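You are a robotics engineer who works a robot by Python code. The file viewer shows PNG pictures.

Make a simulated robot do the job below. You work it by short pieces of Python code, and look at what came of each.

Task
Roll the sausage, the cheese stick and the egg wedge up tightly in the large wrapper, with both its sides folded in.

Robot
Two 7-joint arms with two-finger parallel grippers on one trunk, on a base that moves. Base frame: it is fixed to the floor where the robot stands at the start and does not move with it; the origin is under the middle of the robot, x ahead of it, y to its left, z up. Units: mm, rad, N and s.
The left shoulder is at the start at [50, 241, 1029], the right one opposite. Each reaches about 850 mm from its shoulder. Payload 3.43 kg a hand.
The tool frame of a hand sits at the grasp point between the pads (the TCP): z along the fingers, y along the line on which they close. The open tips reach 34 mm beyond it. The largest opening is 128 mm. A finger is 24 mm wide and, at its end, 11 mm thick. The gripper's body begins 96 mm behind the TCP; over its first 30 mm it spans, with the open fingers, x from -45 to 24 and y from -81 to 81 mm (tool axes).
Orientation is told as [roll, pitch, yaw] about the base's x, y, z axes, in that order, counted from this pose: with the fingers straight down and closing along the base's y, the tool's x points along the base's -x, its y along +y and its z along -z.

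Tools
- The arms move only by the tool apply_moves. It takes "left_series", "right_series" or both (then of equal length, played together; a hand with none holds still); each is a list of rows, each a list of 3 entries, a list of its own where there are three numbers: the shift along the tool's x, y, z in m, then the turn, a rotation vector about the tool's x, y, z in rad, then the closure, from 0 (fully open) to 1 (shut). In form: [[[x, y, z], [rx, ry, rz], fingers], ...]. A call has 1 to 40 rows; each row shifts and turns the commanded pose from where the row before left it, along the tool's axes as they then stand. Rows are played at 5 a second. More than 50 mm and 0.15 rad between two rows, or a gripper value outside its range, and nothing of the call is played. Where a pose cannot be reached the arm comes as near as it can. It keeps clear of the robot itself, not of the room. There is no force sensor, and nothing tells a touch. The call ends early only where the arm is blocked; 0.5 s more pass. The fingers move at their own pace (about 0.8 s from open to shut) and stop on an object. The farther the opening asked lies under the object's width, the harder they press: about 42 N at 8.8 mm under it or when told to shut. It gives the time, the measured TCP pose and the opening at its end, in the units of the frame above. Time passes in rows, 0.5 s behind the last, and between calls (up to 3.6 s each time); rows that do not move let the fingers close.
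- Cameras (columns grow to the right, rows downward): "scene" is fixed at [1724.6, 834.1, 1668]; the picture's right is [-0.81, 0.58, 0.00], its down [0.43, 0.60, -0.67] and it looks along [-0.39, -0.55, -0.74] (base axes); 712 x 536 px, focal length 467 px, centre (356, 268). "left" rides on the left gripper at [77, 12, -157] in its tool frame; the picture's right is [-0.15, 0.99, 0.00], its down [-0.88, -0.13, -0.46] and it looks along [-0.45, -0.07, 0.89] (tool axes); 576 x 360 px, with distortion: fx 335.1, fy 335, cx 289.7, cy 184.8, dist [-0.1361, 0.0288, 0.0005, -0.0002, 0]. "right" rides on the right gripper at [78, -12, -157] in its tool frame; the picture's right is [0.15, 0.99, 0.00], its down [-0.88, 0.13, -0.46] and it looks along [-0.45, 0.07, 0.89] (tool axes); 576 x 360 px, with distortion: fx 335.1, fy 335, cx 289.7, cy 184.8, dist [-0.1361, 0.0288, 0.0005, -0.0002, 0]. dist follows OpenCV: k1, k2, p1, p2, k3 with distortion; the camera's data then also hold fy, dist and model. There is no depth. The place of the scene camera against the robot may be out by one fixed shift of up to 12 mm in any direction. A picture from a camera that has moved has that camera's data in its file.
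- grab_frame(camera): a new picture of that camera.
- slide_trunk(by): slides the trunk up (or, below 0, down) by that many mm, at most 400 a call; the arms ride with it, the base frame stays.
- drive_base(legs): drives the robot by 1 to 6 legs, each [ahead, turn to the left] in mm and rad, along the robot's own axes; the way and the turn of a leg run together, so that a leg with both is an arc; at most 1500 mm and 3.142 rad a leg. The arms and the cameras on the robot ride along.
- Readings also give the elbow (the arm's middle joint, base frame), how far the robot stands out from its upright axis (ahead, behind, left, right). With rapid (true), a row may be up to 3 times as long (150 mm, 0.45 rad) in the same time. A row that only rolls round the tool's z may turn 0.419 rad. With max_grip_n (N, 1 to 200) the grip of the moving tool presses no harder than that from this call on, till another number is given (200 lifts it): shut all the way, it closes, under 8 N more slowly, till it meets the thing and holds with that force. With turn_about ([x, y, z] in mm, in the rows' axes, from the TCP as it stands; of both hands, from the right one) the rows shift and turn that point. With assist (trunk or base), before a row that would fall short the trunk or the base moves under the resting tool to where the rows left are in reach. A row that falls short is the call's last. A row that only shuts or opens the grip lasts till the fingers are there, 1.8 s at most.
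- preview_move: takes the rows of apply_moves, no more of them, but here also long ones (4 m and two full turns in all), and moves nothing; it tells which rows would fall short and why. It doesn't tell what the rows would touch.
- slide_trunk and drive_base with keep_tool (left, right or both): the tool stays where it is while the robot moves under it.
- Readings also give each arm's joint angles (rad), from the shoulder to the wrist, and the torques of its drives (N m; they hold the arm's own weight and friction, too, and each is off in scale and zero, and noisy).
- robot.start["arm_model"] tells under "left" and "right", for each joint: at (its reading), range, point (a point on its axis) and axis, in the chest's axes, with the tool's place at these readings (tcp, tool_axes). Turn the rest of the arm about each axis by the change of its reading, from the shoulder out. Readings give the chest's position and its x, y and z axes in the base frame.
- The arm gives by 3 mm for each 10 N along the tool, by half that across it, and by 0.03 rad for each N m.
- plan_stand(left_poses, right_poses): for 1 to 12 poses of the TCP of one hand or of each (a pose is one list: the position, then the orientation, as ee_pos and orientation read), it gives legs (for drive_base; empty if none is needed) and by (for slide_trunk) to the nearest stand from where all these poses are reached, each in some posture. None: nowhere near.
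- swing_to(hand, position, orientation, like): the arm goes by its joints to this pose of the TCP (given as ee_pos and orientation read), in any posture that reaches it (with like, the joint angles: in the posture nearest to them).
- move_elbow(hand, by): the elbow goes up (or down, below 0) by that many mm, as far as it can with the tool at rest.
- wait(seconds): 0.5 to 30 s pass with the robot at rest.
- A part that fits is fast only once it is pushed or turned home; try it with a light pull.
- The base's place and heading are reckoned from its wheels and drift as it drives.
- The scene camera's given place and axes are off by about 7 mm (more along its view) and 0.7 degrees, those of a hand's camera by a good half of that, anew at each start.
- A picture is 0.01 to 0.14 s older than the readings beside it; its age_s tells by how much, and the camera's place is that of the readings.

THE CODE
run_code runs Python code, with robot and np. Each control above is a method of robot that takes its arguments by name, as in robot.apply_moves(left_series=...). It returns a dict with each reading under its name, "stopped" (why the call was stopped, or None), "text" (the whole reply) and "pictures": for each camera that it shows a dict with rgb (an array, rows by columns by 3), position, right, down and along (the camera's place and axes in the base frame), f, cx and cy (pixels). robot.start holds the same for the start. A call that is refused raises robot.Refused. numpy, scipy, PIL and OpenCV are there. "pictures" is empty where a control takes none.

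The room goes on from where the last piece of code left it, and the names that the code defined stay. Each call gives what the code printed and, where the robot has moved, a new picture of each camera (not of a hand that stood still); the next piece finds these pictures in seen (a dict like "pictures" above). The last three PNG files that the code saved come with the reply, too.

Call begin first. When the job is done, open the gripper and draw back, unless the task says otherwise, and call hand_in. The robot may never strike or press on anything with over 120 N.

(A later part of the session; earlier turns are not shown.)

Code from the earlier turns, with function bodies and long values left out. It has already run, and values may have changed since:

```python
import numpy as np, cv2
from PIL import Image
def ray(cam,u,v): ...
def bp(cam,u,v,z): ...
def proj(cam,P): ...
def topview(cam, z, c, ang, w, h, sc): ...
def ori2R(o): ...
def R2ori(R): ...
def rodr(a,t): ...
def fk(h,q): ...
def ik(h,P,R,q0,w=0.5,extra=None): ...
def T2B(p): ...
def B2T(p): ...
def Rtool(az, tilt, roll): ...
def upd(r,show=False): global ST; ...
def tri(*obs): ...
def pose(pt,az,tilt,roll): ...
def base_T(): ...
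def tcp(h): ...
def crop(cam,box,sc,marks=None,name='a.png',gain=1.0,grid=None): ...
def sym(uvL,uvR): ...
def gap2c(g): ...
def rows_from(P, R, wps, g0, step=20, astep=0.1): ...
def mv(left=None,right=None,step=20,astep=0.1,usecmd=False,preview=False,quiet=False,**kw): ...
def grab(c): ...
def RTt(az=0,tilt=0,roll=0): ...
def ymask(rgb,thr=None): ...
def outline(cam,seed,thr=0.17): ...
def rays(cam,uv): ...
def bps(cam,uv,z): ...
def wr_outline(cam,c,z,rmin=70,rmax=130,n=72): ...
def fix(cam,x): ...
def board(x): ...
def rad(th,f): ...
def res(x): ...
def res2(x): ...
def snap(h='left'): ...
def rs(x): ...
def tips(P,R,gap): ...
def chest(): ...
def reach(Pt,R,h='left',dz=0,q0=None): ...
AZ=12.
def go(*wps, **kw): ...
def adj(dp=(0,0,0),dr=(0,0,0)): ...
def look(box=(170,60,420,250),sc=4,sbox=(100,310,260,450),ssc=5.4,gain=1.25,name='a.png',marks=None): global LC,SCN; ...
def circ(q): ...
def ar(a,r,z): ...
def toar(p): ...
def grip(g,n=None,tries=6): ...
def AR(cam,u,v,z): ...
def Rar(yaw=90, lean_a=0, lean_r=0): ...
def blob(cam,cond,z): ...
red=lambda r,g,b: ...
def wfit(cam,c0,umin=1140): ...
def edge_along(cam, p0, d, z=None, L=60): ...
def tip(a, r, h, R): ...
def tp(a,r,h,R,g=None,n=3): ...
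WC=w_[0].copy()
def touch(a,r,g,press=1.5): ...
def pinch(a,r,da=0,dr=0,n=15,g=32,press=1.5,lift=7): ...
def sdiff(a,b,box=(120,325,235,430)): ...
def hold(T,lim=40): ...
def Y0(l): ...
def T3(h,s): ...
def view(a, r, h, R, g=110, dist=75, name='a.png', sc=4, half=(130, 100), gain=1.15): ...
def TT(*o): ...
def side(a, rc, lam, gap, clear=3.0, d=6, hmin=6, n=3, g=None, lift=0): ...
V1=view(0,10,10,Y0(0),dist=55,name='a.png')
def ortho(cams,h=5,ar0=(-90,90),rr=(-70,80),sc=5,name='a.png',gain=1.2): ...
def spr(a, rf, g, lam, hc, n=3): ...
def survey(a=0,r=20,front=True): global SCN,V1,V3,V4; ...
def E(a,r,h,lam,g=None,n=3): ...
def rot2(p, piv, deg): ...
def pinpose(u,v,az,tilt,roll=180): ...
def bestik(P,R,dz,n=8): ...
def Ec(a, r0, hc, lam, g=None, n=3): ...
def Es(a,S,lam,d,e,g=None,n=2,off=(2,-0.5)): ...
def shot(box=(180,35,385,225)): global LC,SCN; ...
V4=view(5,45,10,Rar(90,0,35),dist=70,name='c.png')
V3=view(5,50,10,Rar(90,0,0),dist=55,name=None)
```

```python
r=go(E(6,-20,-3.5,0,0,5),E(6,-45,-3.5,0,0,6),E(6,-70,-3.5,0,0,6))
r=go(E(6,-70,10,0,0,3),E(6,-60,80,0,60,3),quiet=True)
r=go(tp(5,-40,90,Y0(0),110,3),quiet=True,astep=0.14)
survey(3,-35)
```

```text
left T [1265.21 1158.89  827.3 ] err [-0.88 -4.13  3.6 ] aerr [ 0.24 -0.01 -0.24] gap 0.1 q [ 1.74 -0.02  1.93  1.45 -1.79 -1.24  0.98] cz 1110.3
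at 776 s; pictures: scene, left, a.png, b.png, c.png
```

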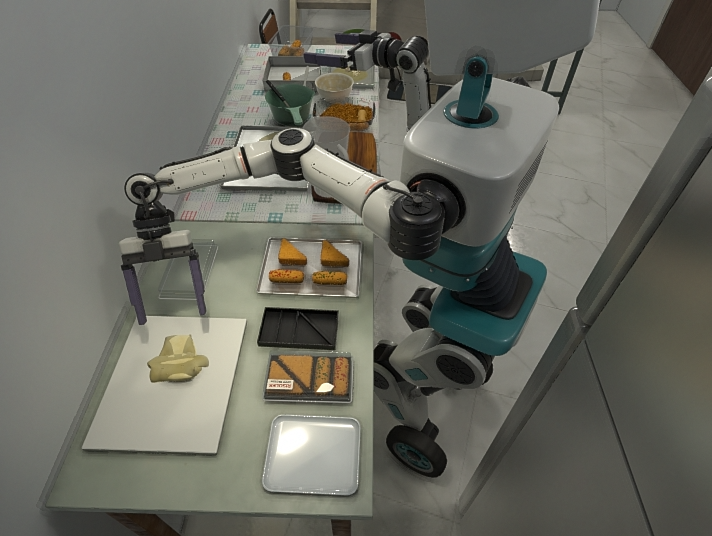

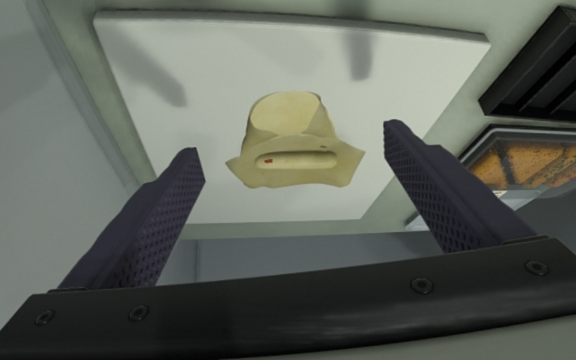

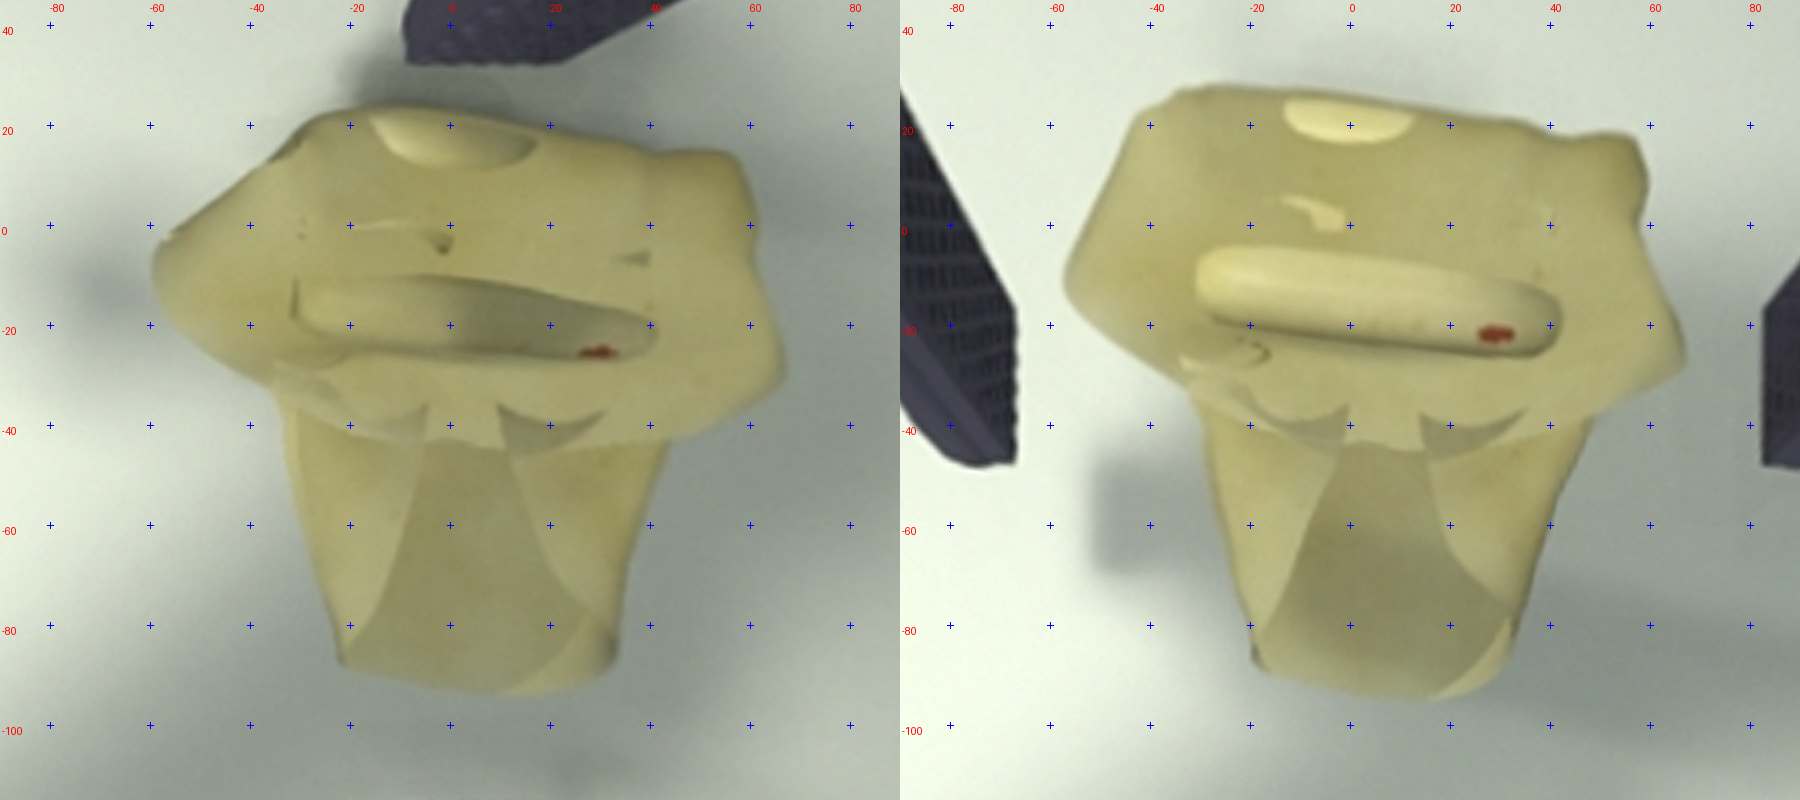

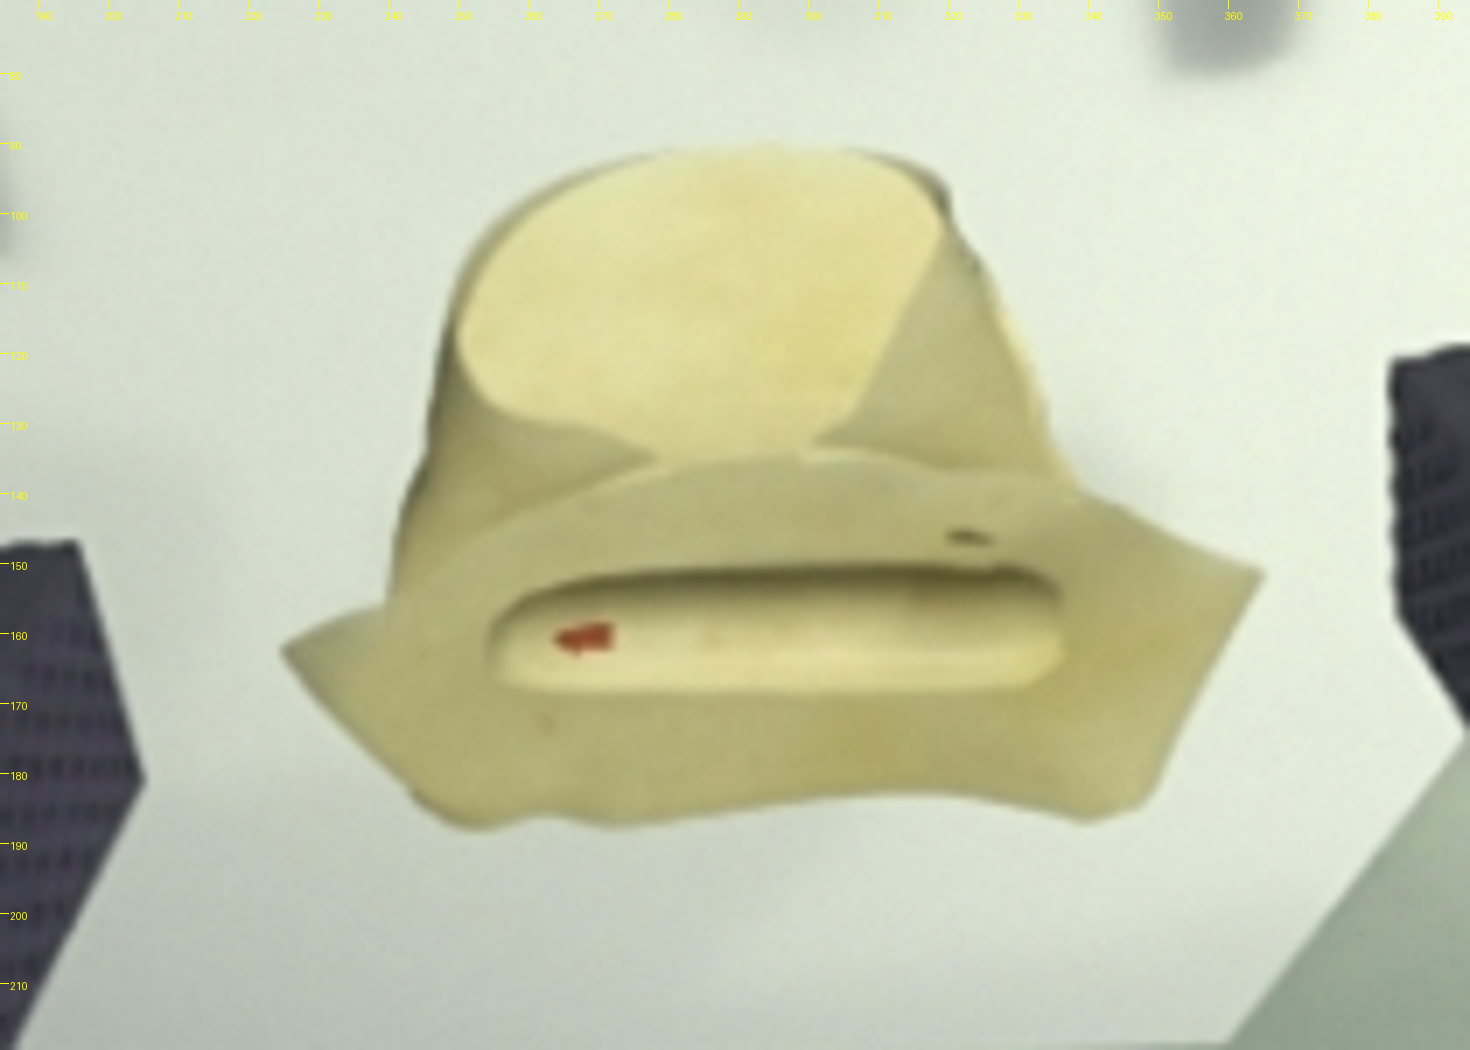

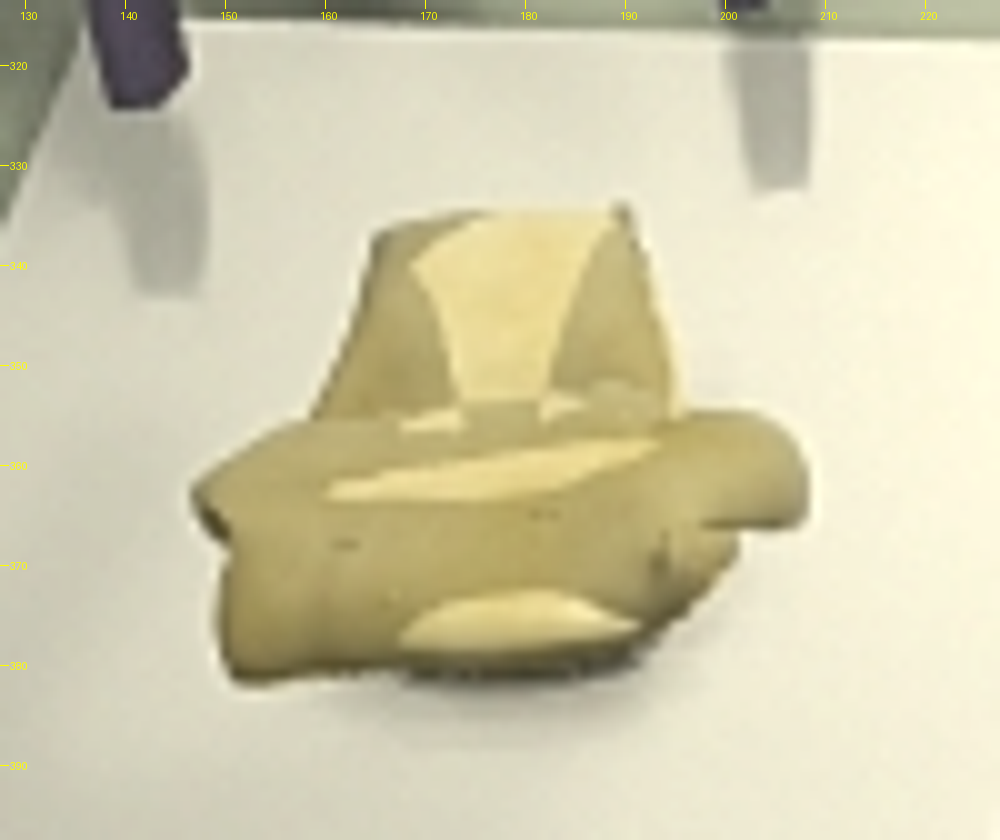

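```python
r=go(tp(-10,-30,90,Rar(90,0,0),54,3),quiet=True)
r=go(tp(-58,-8,90,Y0(0),54,3),quiet=True,astep=0.14)
r=go(tp(-58,-8,30,Y0(0),54,3),tp(-58,-8,1.5,Y0(0),54,5))
look(box=(190,60,400,260),sc=3.8,sbox=(120,300,260,420),ssc=6.3,name='b.png')
r=go(tp(-58,-8,1.5,Y0(0),35,3),tp(-58,-8,1.5,Y0(0),18,3),max_grip_n=8)
look(box=(190,60,400,260),sc=3.8,sbox=(120,300,260,420),ssc=6.3)
```

```text
left T [1191.6  1207.11  831.2 ] err [ 1.   -3.25  2.5 ] aerr [-0.1   0.21 -0.03] gap 53.8 q [ 2.    0.06  2.11  1.78 -1.96 -0.97 -0.81] cz 1109.2
left T [1191.54 1207.19  831.4 ] err [ 0.94 -3.17  2.7 ] aerr [-0.1   0.21 -0.03] gap 17.8 q [ 2.    0.06  2.11  1.78 -1.96 -0.97 -0.81] cz 1109.2
at 786 s; pictures: scene, left, b.png, a.png
```

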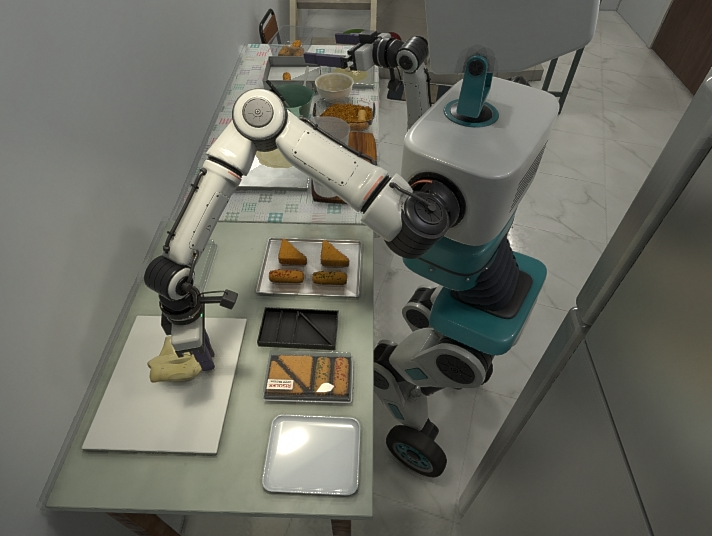

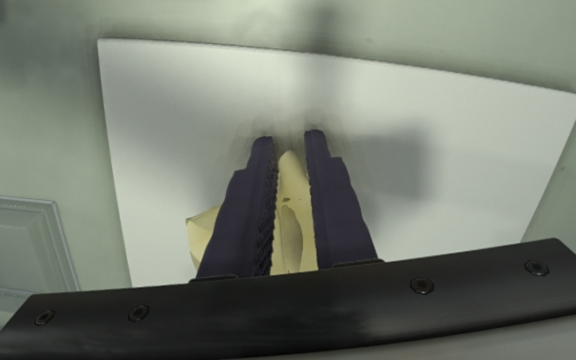

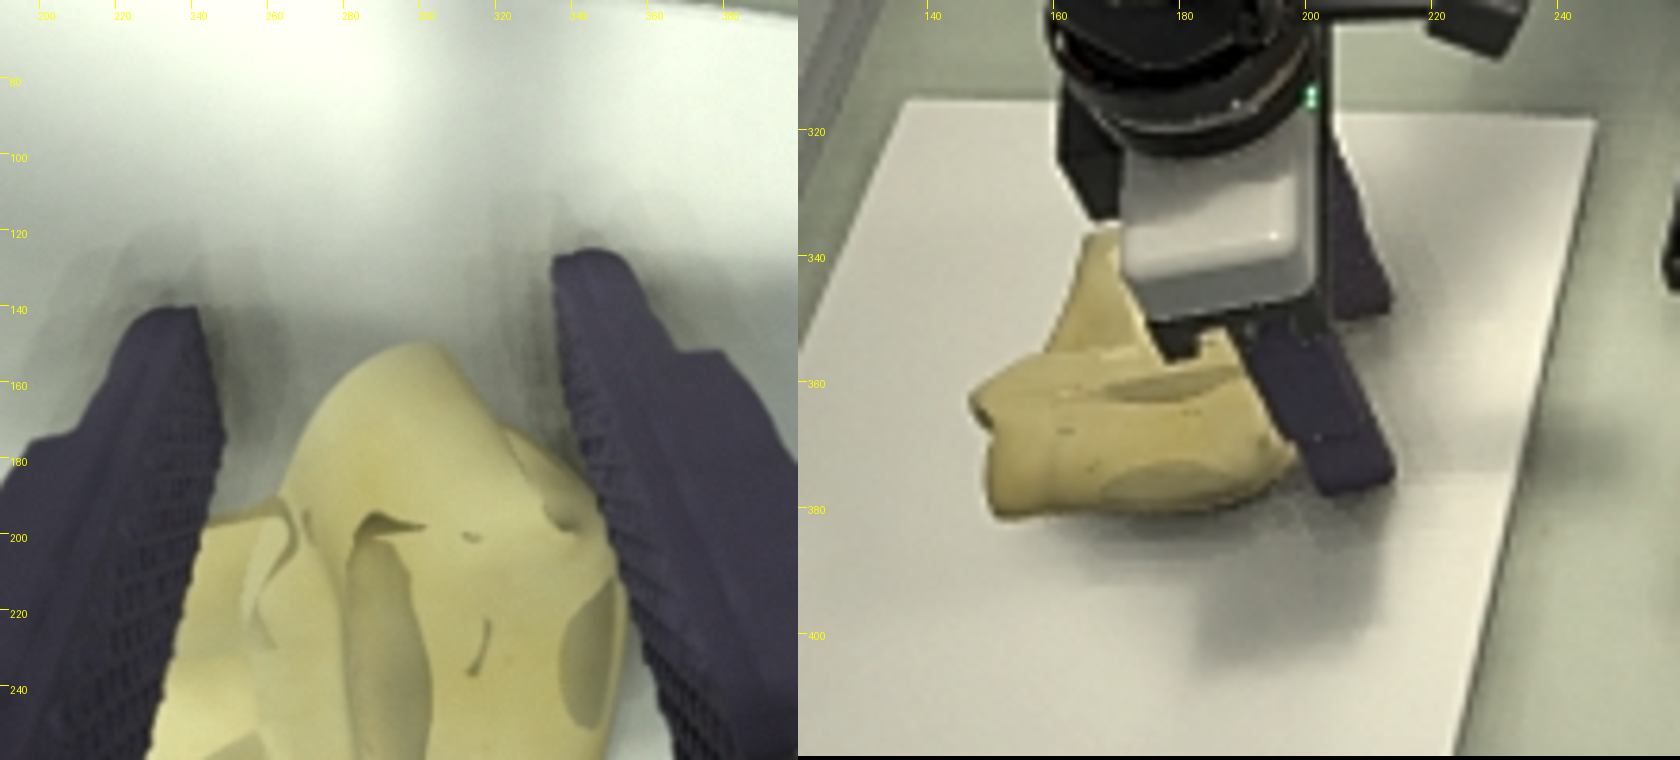

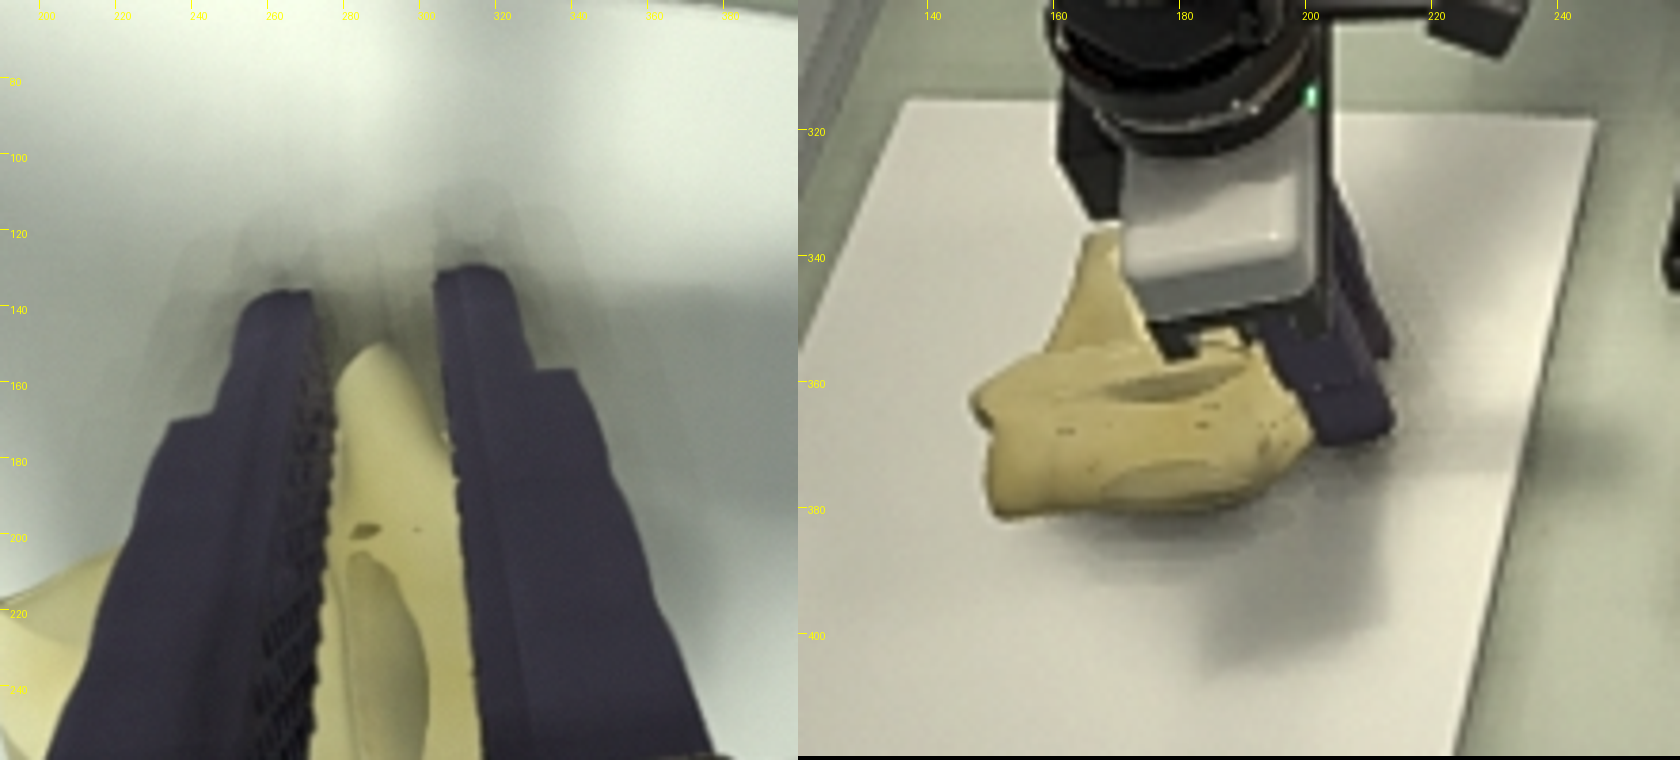

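```python
r=go(tp(-58,-8,1.5,Y0(0),8,2),tp(-58,-8,1.5,Y0(0),0,3),tp(-58,-8,1.5,Y0(0),0,3),max_grip_n=8)
r=go(tp(-56,-2,14,Y0(-8),0,3),tp(-52,8,28,Y0(-18),0,3))
look(box=(150,60,440,280),sc=3.4,sbox=(120,300,260,420),ssc=6.3)
```

```text
left T [1190.4 1206.7  831.7] err [-0.2  -3.66  3.  ] aerr [-0.1   0.21 -0.03] gap 2.3 q [ 2.    0.06  2.11  1.78 -1.96 -0.97 -0.81] cz 1109.2
left T [1190.18 1235.78  857.  ] err [-0.77 -1.75  3.46] aerr [-0.06 -0.25 -0.08] gap 2.3 q [ 2.17  0.35  2.07  1.72 -1.97 -1.14 -1.03] cz 1109.4
at 796 s; pictures: scene, left, a.png
```

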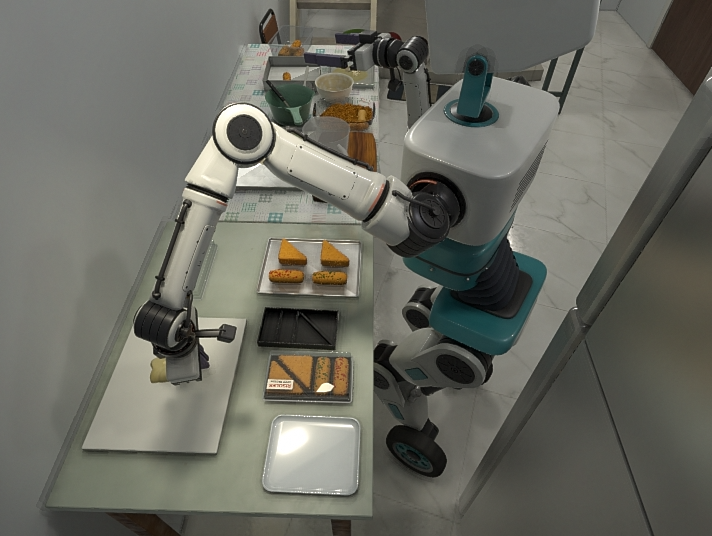

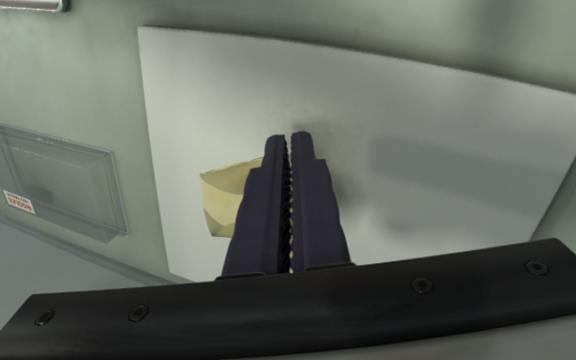

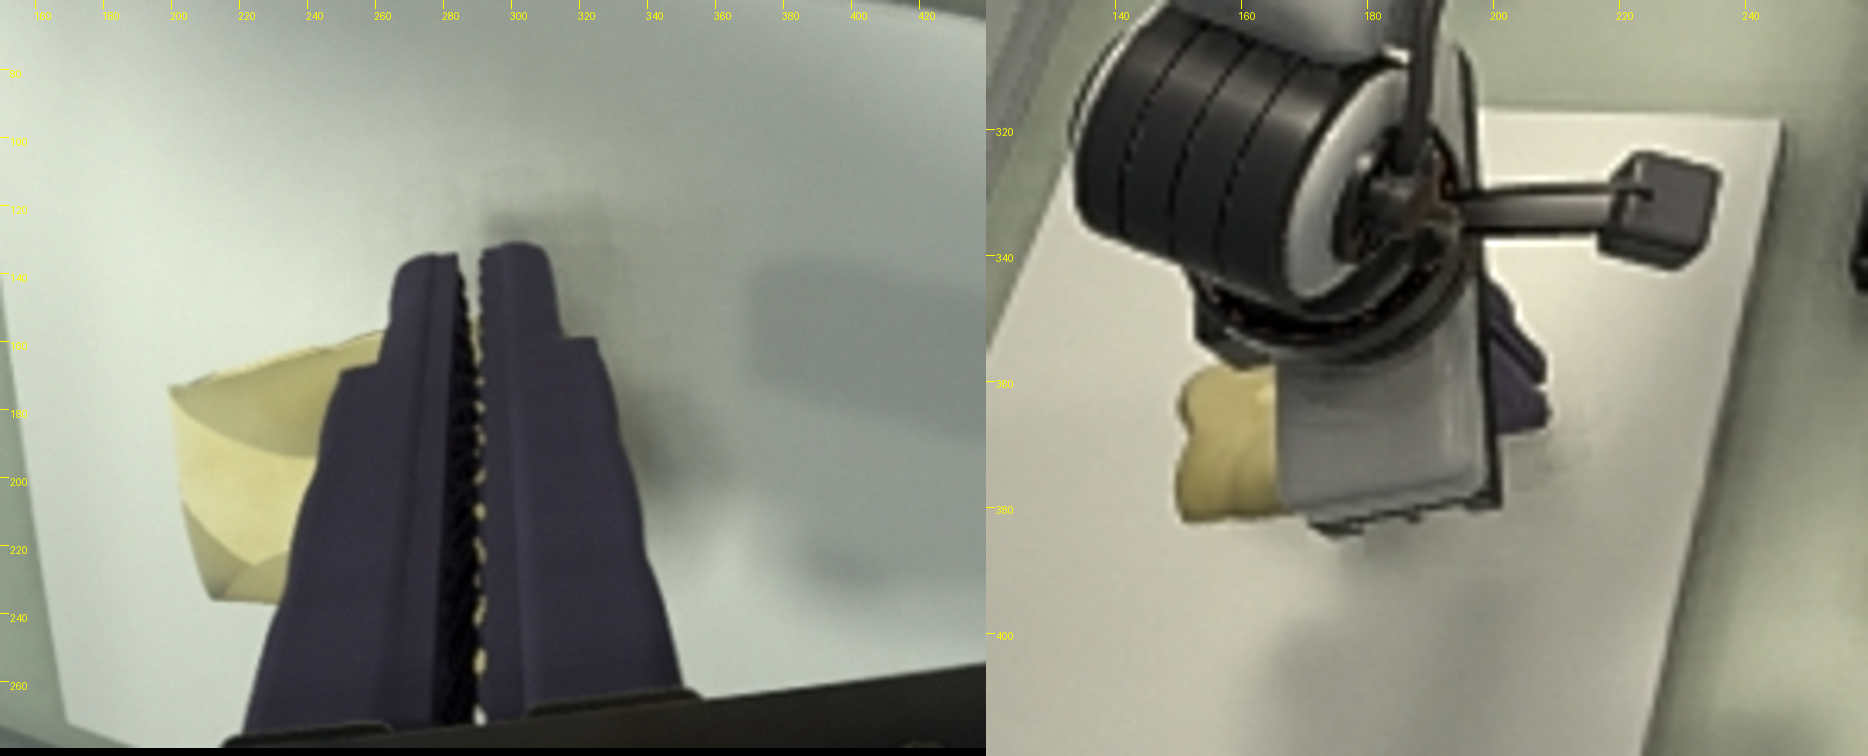

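```python
r=go(tp(-46,22,36,Y0(-8),0,3),tp(-40,38,36,Y0(5),0,3))
look(box=(130,60,420,280),sc=3.4,sbox=(120,310,260,430),ssc=6.3)
```

```text
left T [1200.55 1252.06  865.7 ] err [ 1.3  -4.14  2.63] aerr [ 0.45  0.04 -0.02] gap 2.3 q [ 2.01  0.09  2.    1.71 -2.07 -1.03 -0.78] cz 1107.9
at 798 s; pictures: scene, left, a.png
```

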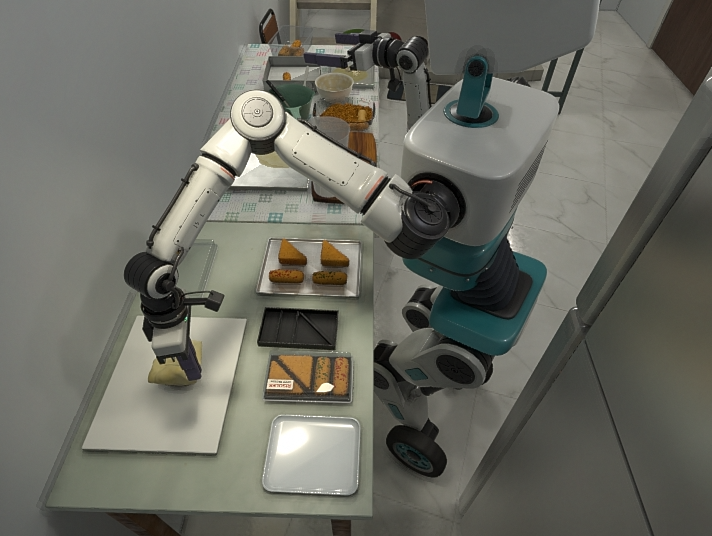

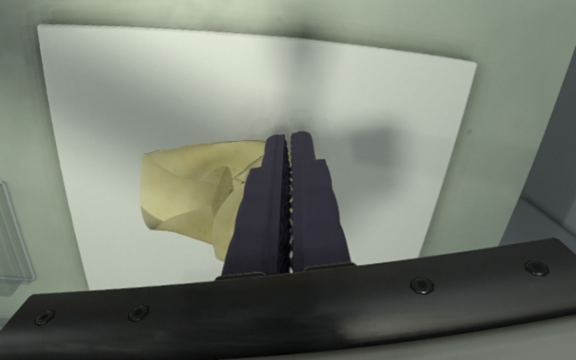

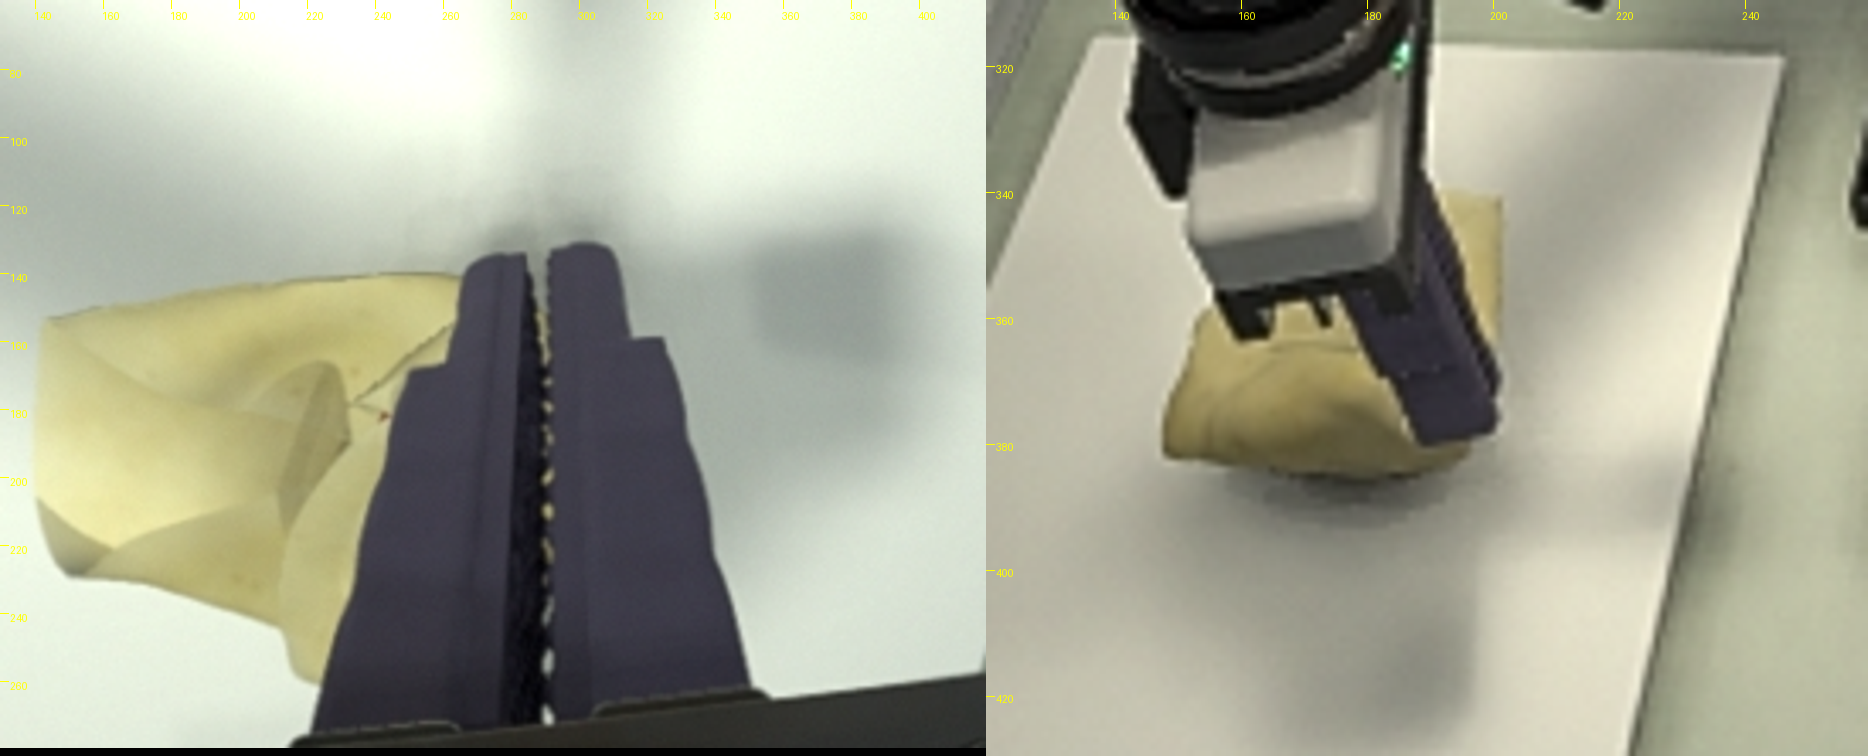

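```python
r=go(tp(-34,55,28,Y0(0),0,3),tp(-28,68,14,Y0(-5),0,3))
look(box=(110,60,400,280),sc=3.4,sbox=(120,310,260,430),ssc=6.3)
```

```text
left T [1203.09 1289.76  844.9 ] err [-0.44 -4.08  3.83] aerr [ 0.33 -0.11 -0.08] gap 2.3 q [ 2.05  0.34  2.02  1.61 -2.02 -1.07 -0.94] cz 1107.9
at 799 s; pictures: scene, left, a.png
```

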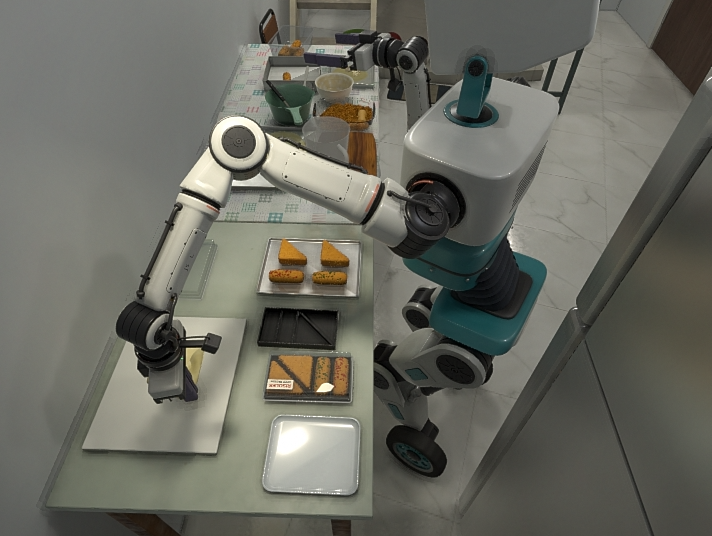

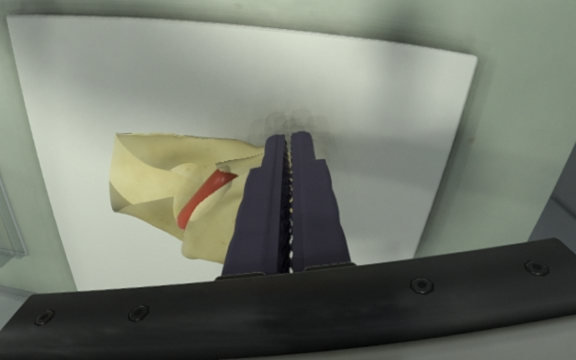

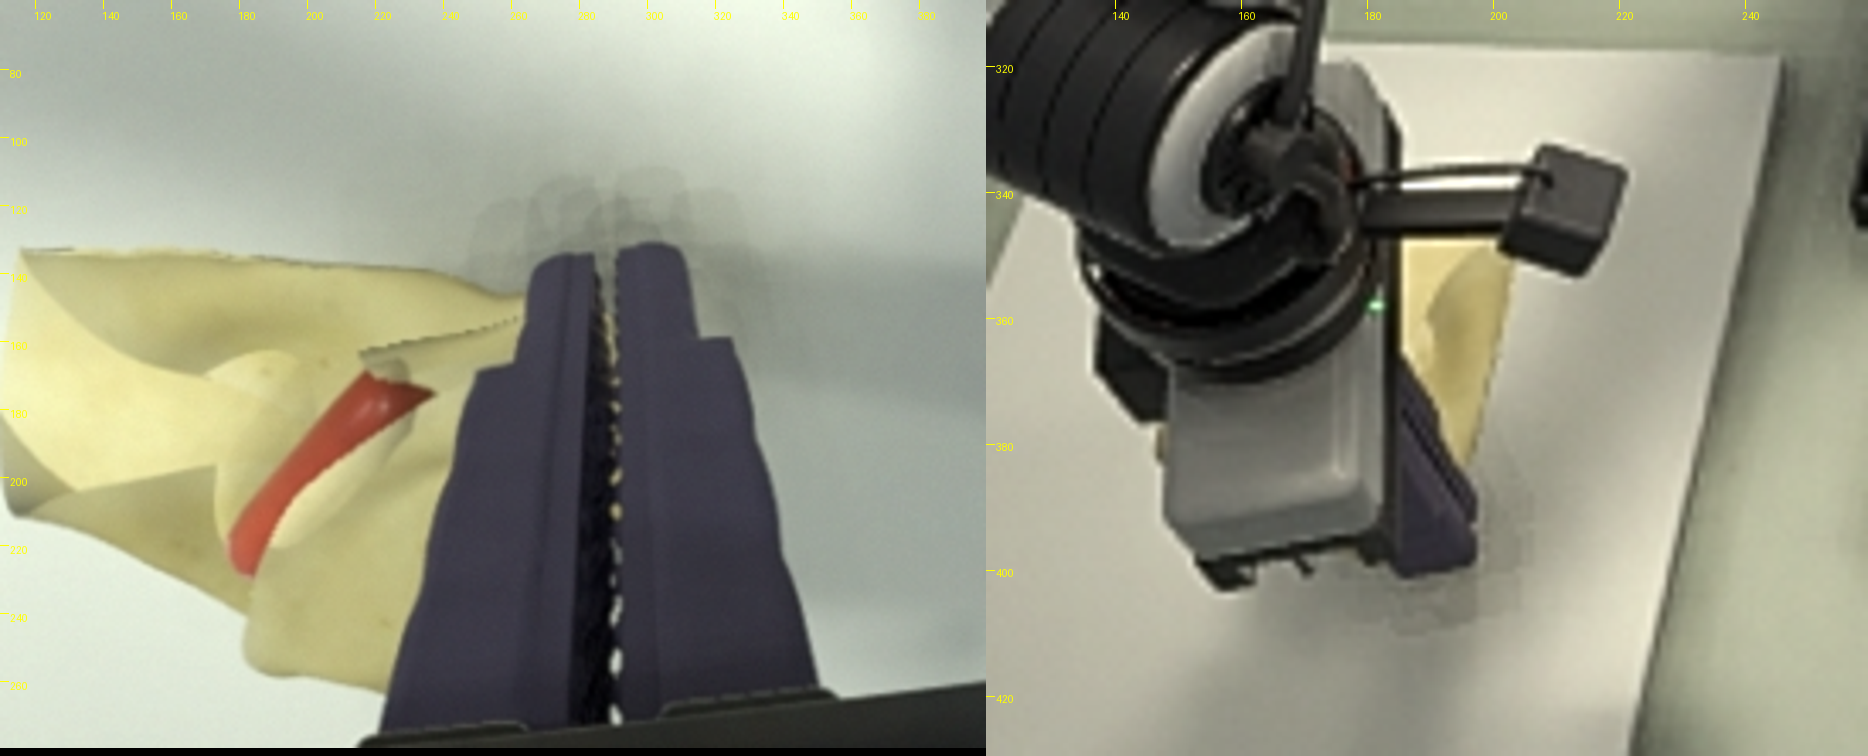

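```python
r=go(tp(-28,68,4,Y0(-5),0,3),tp(-28,68,4,Y0(-5),30,3),tp(-45,68,8,Y0(-5),40,3),tp(-50,60,60,Y0(0),90,3),quiet=True,max_grip_n=200)
survey(3,0)
```

```text
at 809 s; pictures: scene, left, a.png, b.png, c.png
```

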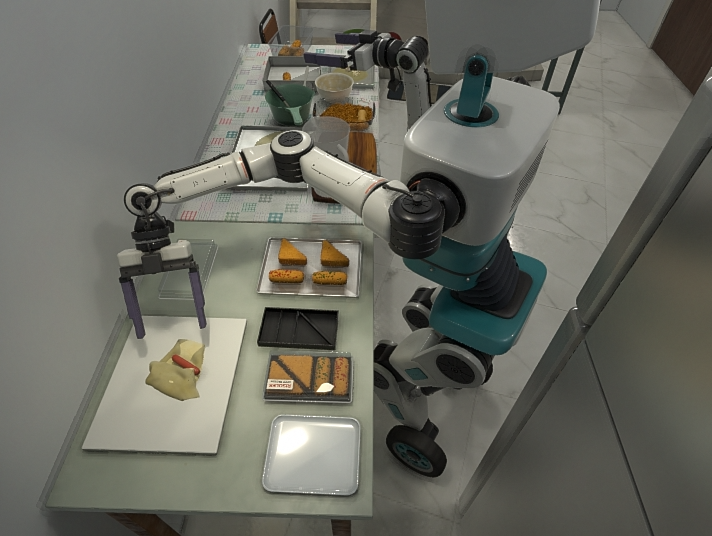

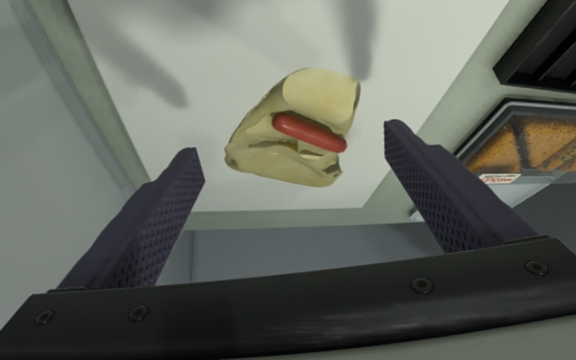

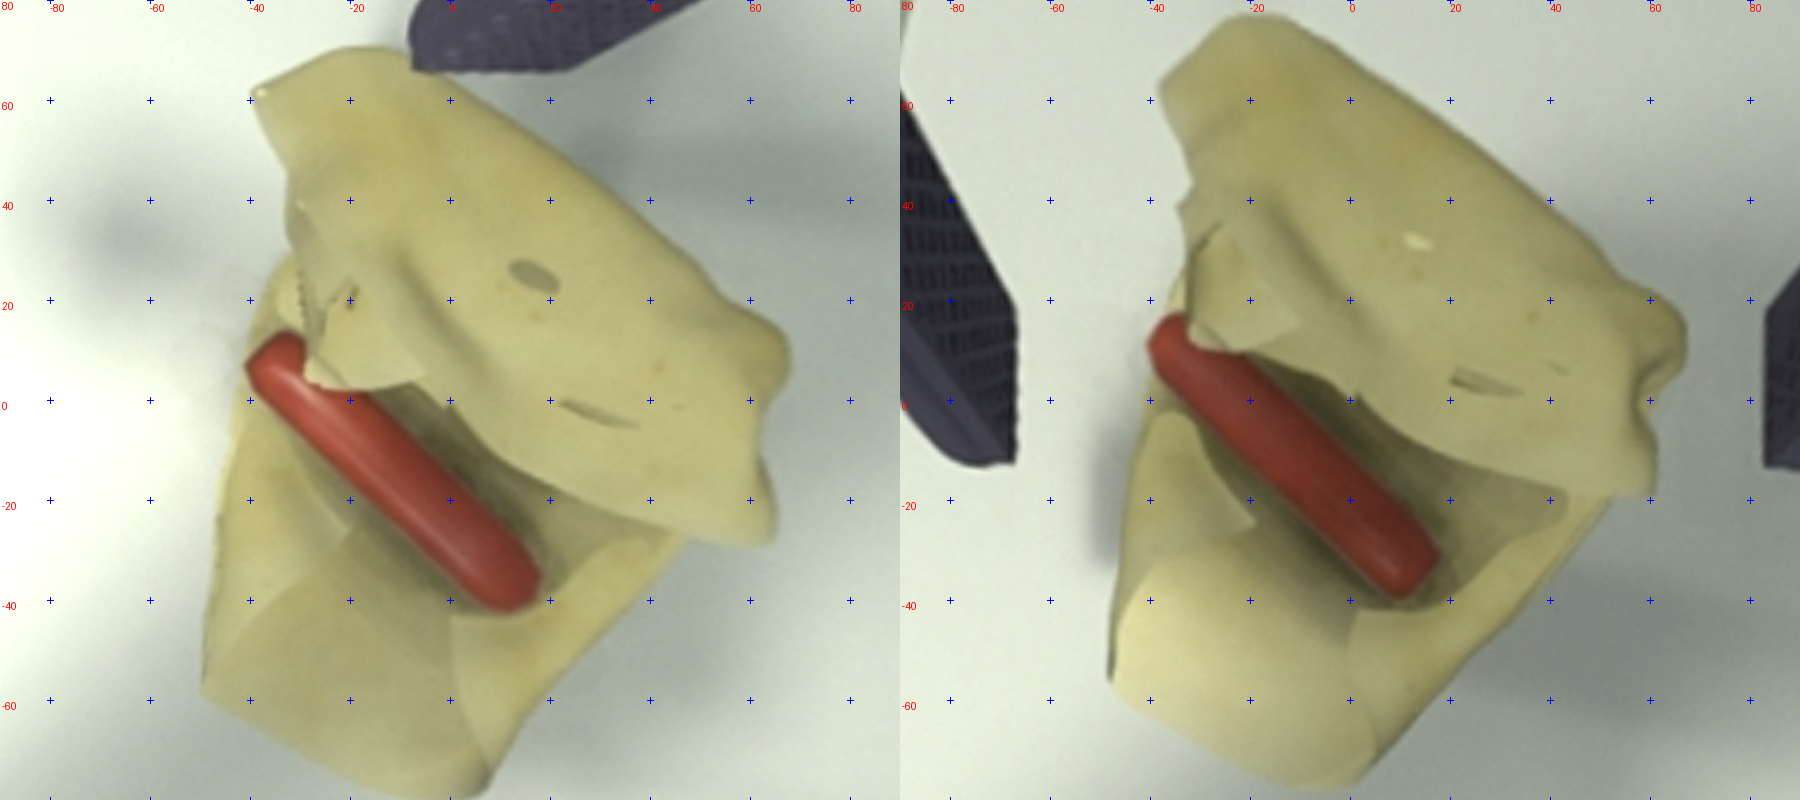

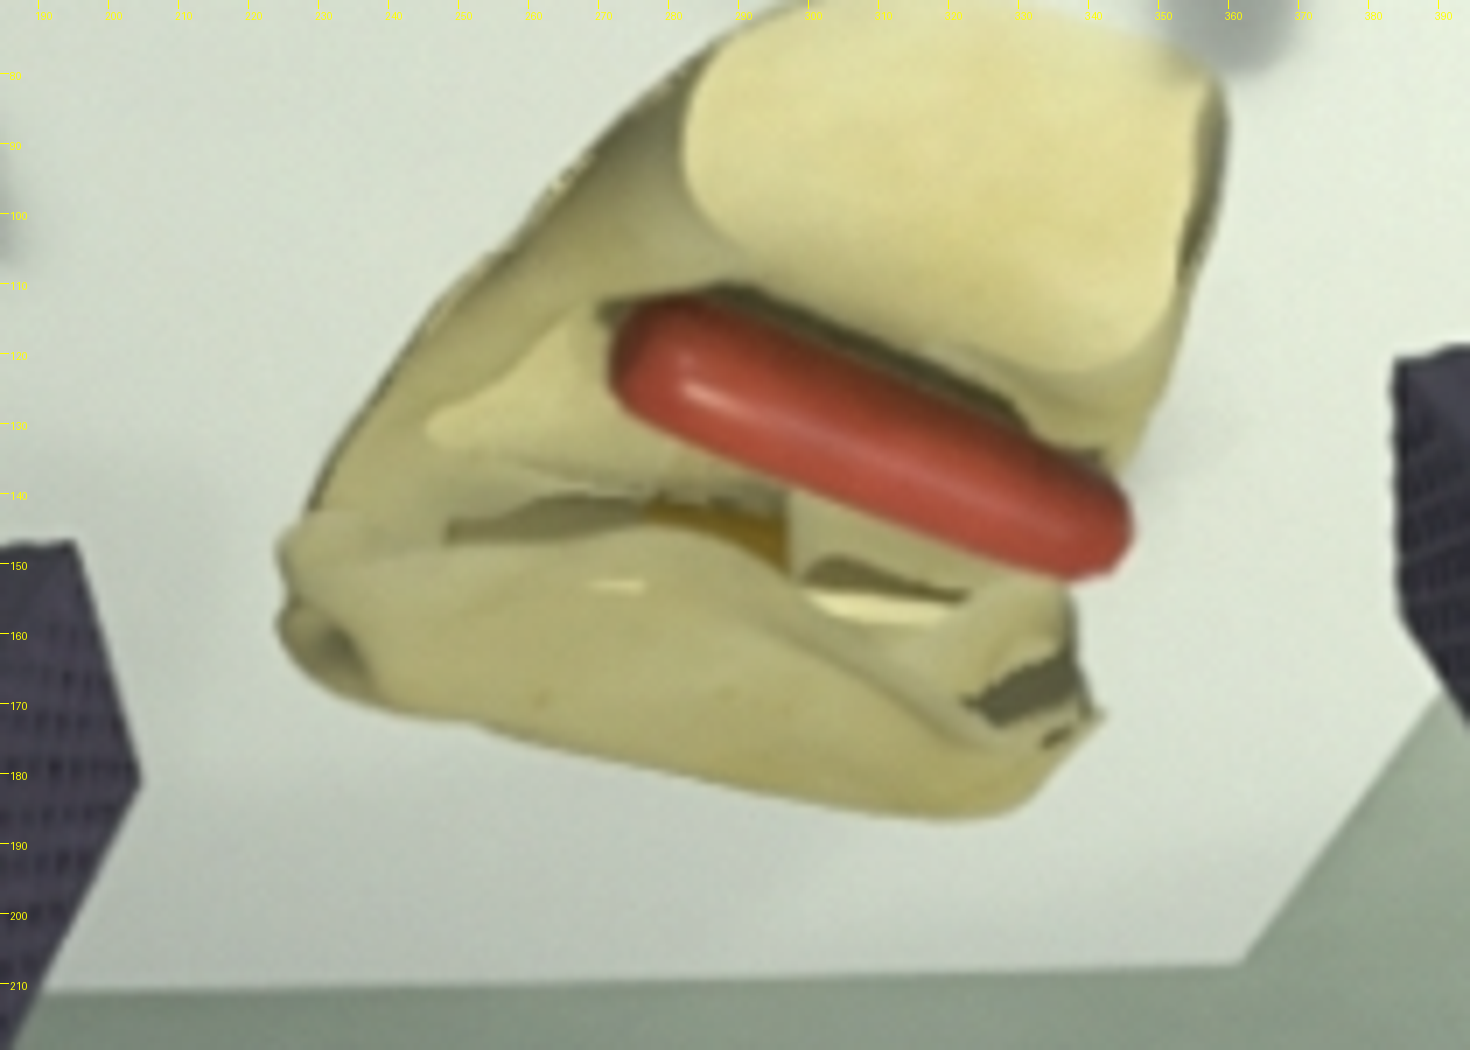

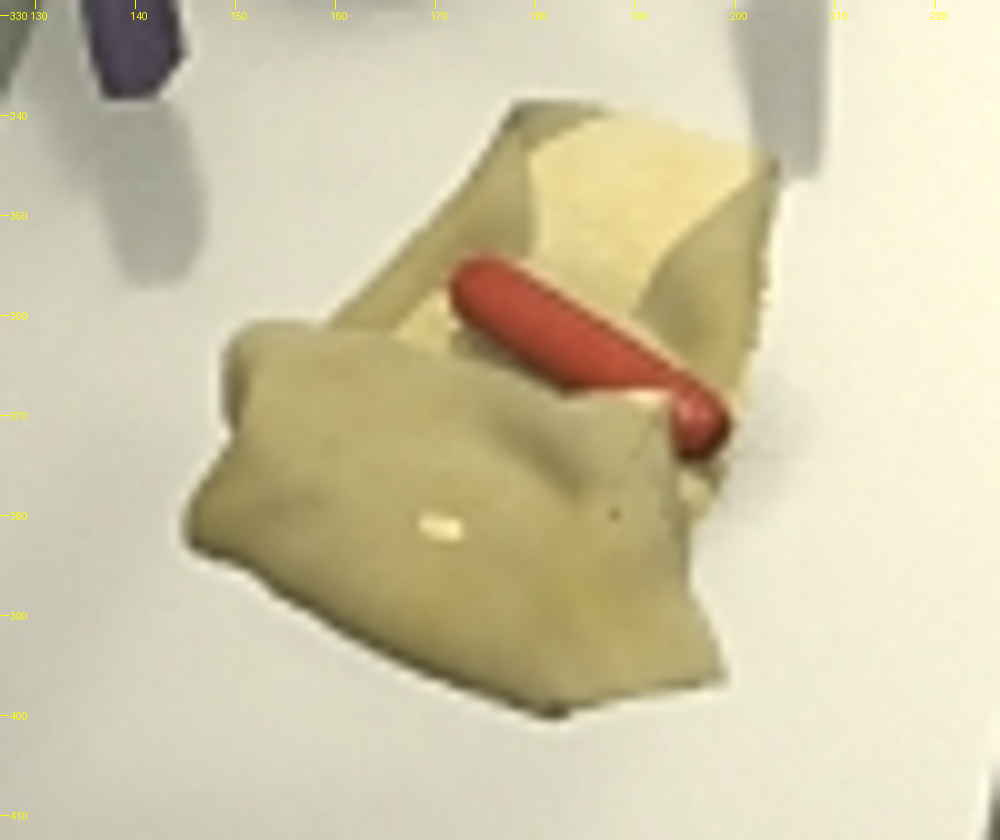

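```python
print(AZ,WC)
for u,v in [(1137,1091),(1383,1091),(1383,1386),(1137,1386)]: print(np.round(toar(np.array([u,v,793.2]))))
crop(V3,(200,60,400,250),5,name='a.png',gain=1.2,grid=10)
crop(V1,(190,60,400,250),5,name='b.png',gain=1.2,grid=10)
Image.fromarray(np.hstack([np.array(Image.open('a.png')),np.array(Image.open('b.png'))])).save('c.png')
import os;os.remove('a.png');os.remove('b.png')
```

```text
12.0 [1245.67 1230.24]
[-135. -114.  793.]
[ 105. -165.  793.]
[167. 124. 793.]
[-74. 175. 793.]
at 809 s; pictures: none, as the robot has not moved
```

View /tmp/c.png

```text
The path /tmp/c.png does not exist. Please provide a valid path.
```

```python
print(os.getcwd())
def red(c):
    im=c['rgb'].astype(float);m=((im[...,0]>1.6*im[...,1])&(im[...,0]>50)).astype(np.uint8)
    n,l,st,ce=cv2.connectedComponentsWithStats(m)
    ok=[i for i in range(1,n) if 150<ce[i][0]<430]
    i=max(ok,key=lambda i:st[i,4]);ys,xs=np.nonzero(l==i);P=np.c_[xs,ys].astype(float);m_=P.mean(0)
    w,V=np.linalg.eigh(np.cov((P-m_).T));d=V[:,1]*np.sign(V[0,1]);t=(P-m_)@d
    return m_+d*t.min(),m_+d*t.max()
a3,b3=red(V3);a4,b4=red(V4);print(a3,b3,a4,b4)
print(TT((V3,*a3),(V4,*a4)),TT((V3,*b3),(V4,*b4)))
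for h in (10,14): print(h,AR(V4,288,145,793.2+h))
Image.open('c.png').save('a.png')
```

```text
/workdir/runs/start0
[274.35 106.97] [349.63 157.05] [273.87 118.31] [344.79 147.52]
(array([ 14.4, -35.6,   6.4]), [0.1, 0.1]) (array([-38.5,  11.8,   9.5]), [0.5, 0.5])
10 [  7.95  -3.7  803.2 ]
14 [  7.52  -9.54 807.2 ]
at 809 s; pictures: none, as the robot has not moved
```

```python
R48=Rar(48,0,0)
d=toar(np.r_[WC,0]+B2T(R48[:,1])*100);print(d)
r=go(tp(-12,-9.5,70,R48,90,3),quiet=True,astep=0.14)
r=go(tp(-12,-9.5,25,R48,88,3),tp(-12,-9.5,3,R48,88,4))
look(box=(170,60,420,260),sc=3.6,sbox=(120,310,260,430),ssc=6.3)
```

```text
[-74.31  66.91   0.  ]
left T [1235.66 1214.55  832.9 ] err [-0.25 -3.9   2.7 ] aerr [-0.07  0.11  0.05] gap 88.0 q [ 1.87  0.09  2.    1.57 -1.9  -1.14  0.1 ] cz 1107.4
at 813 s; pictures: scene, left, a.png
```

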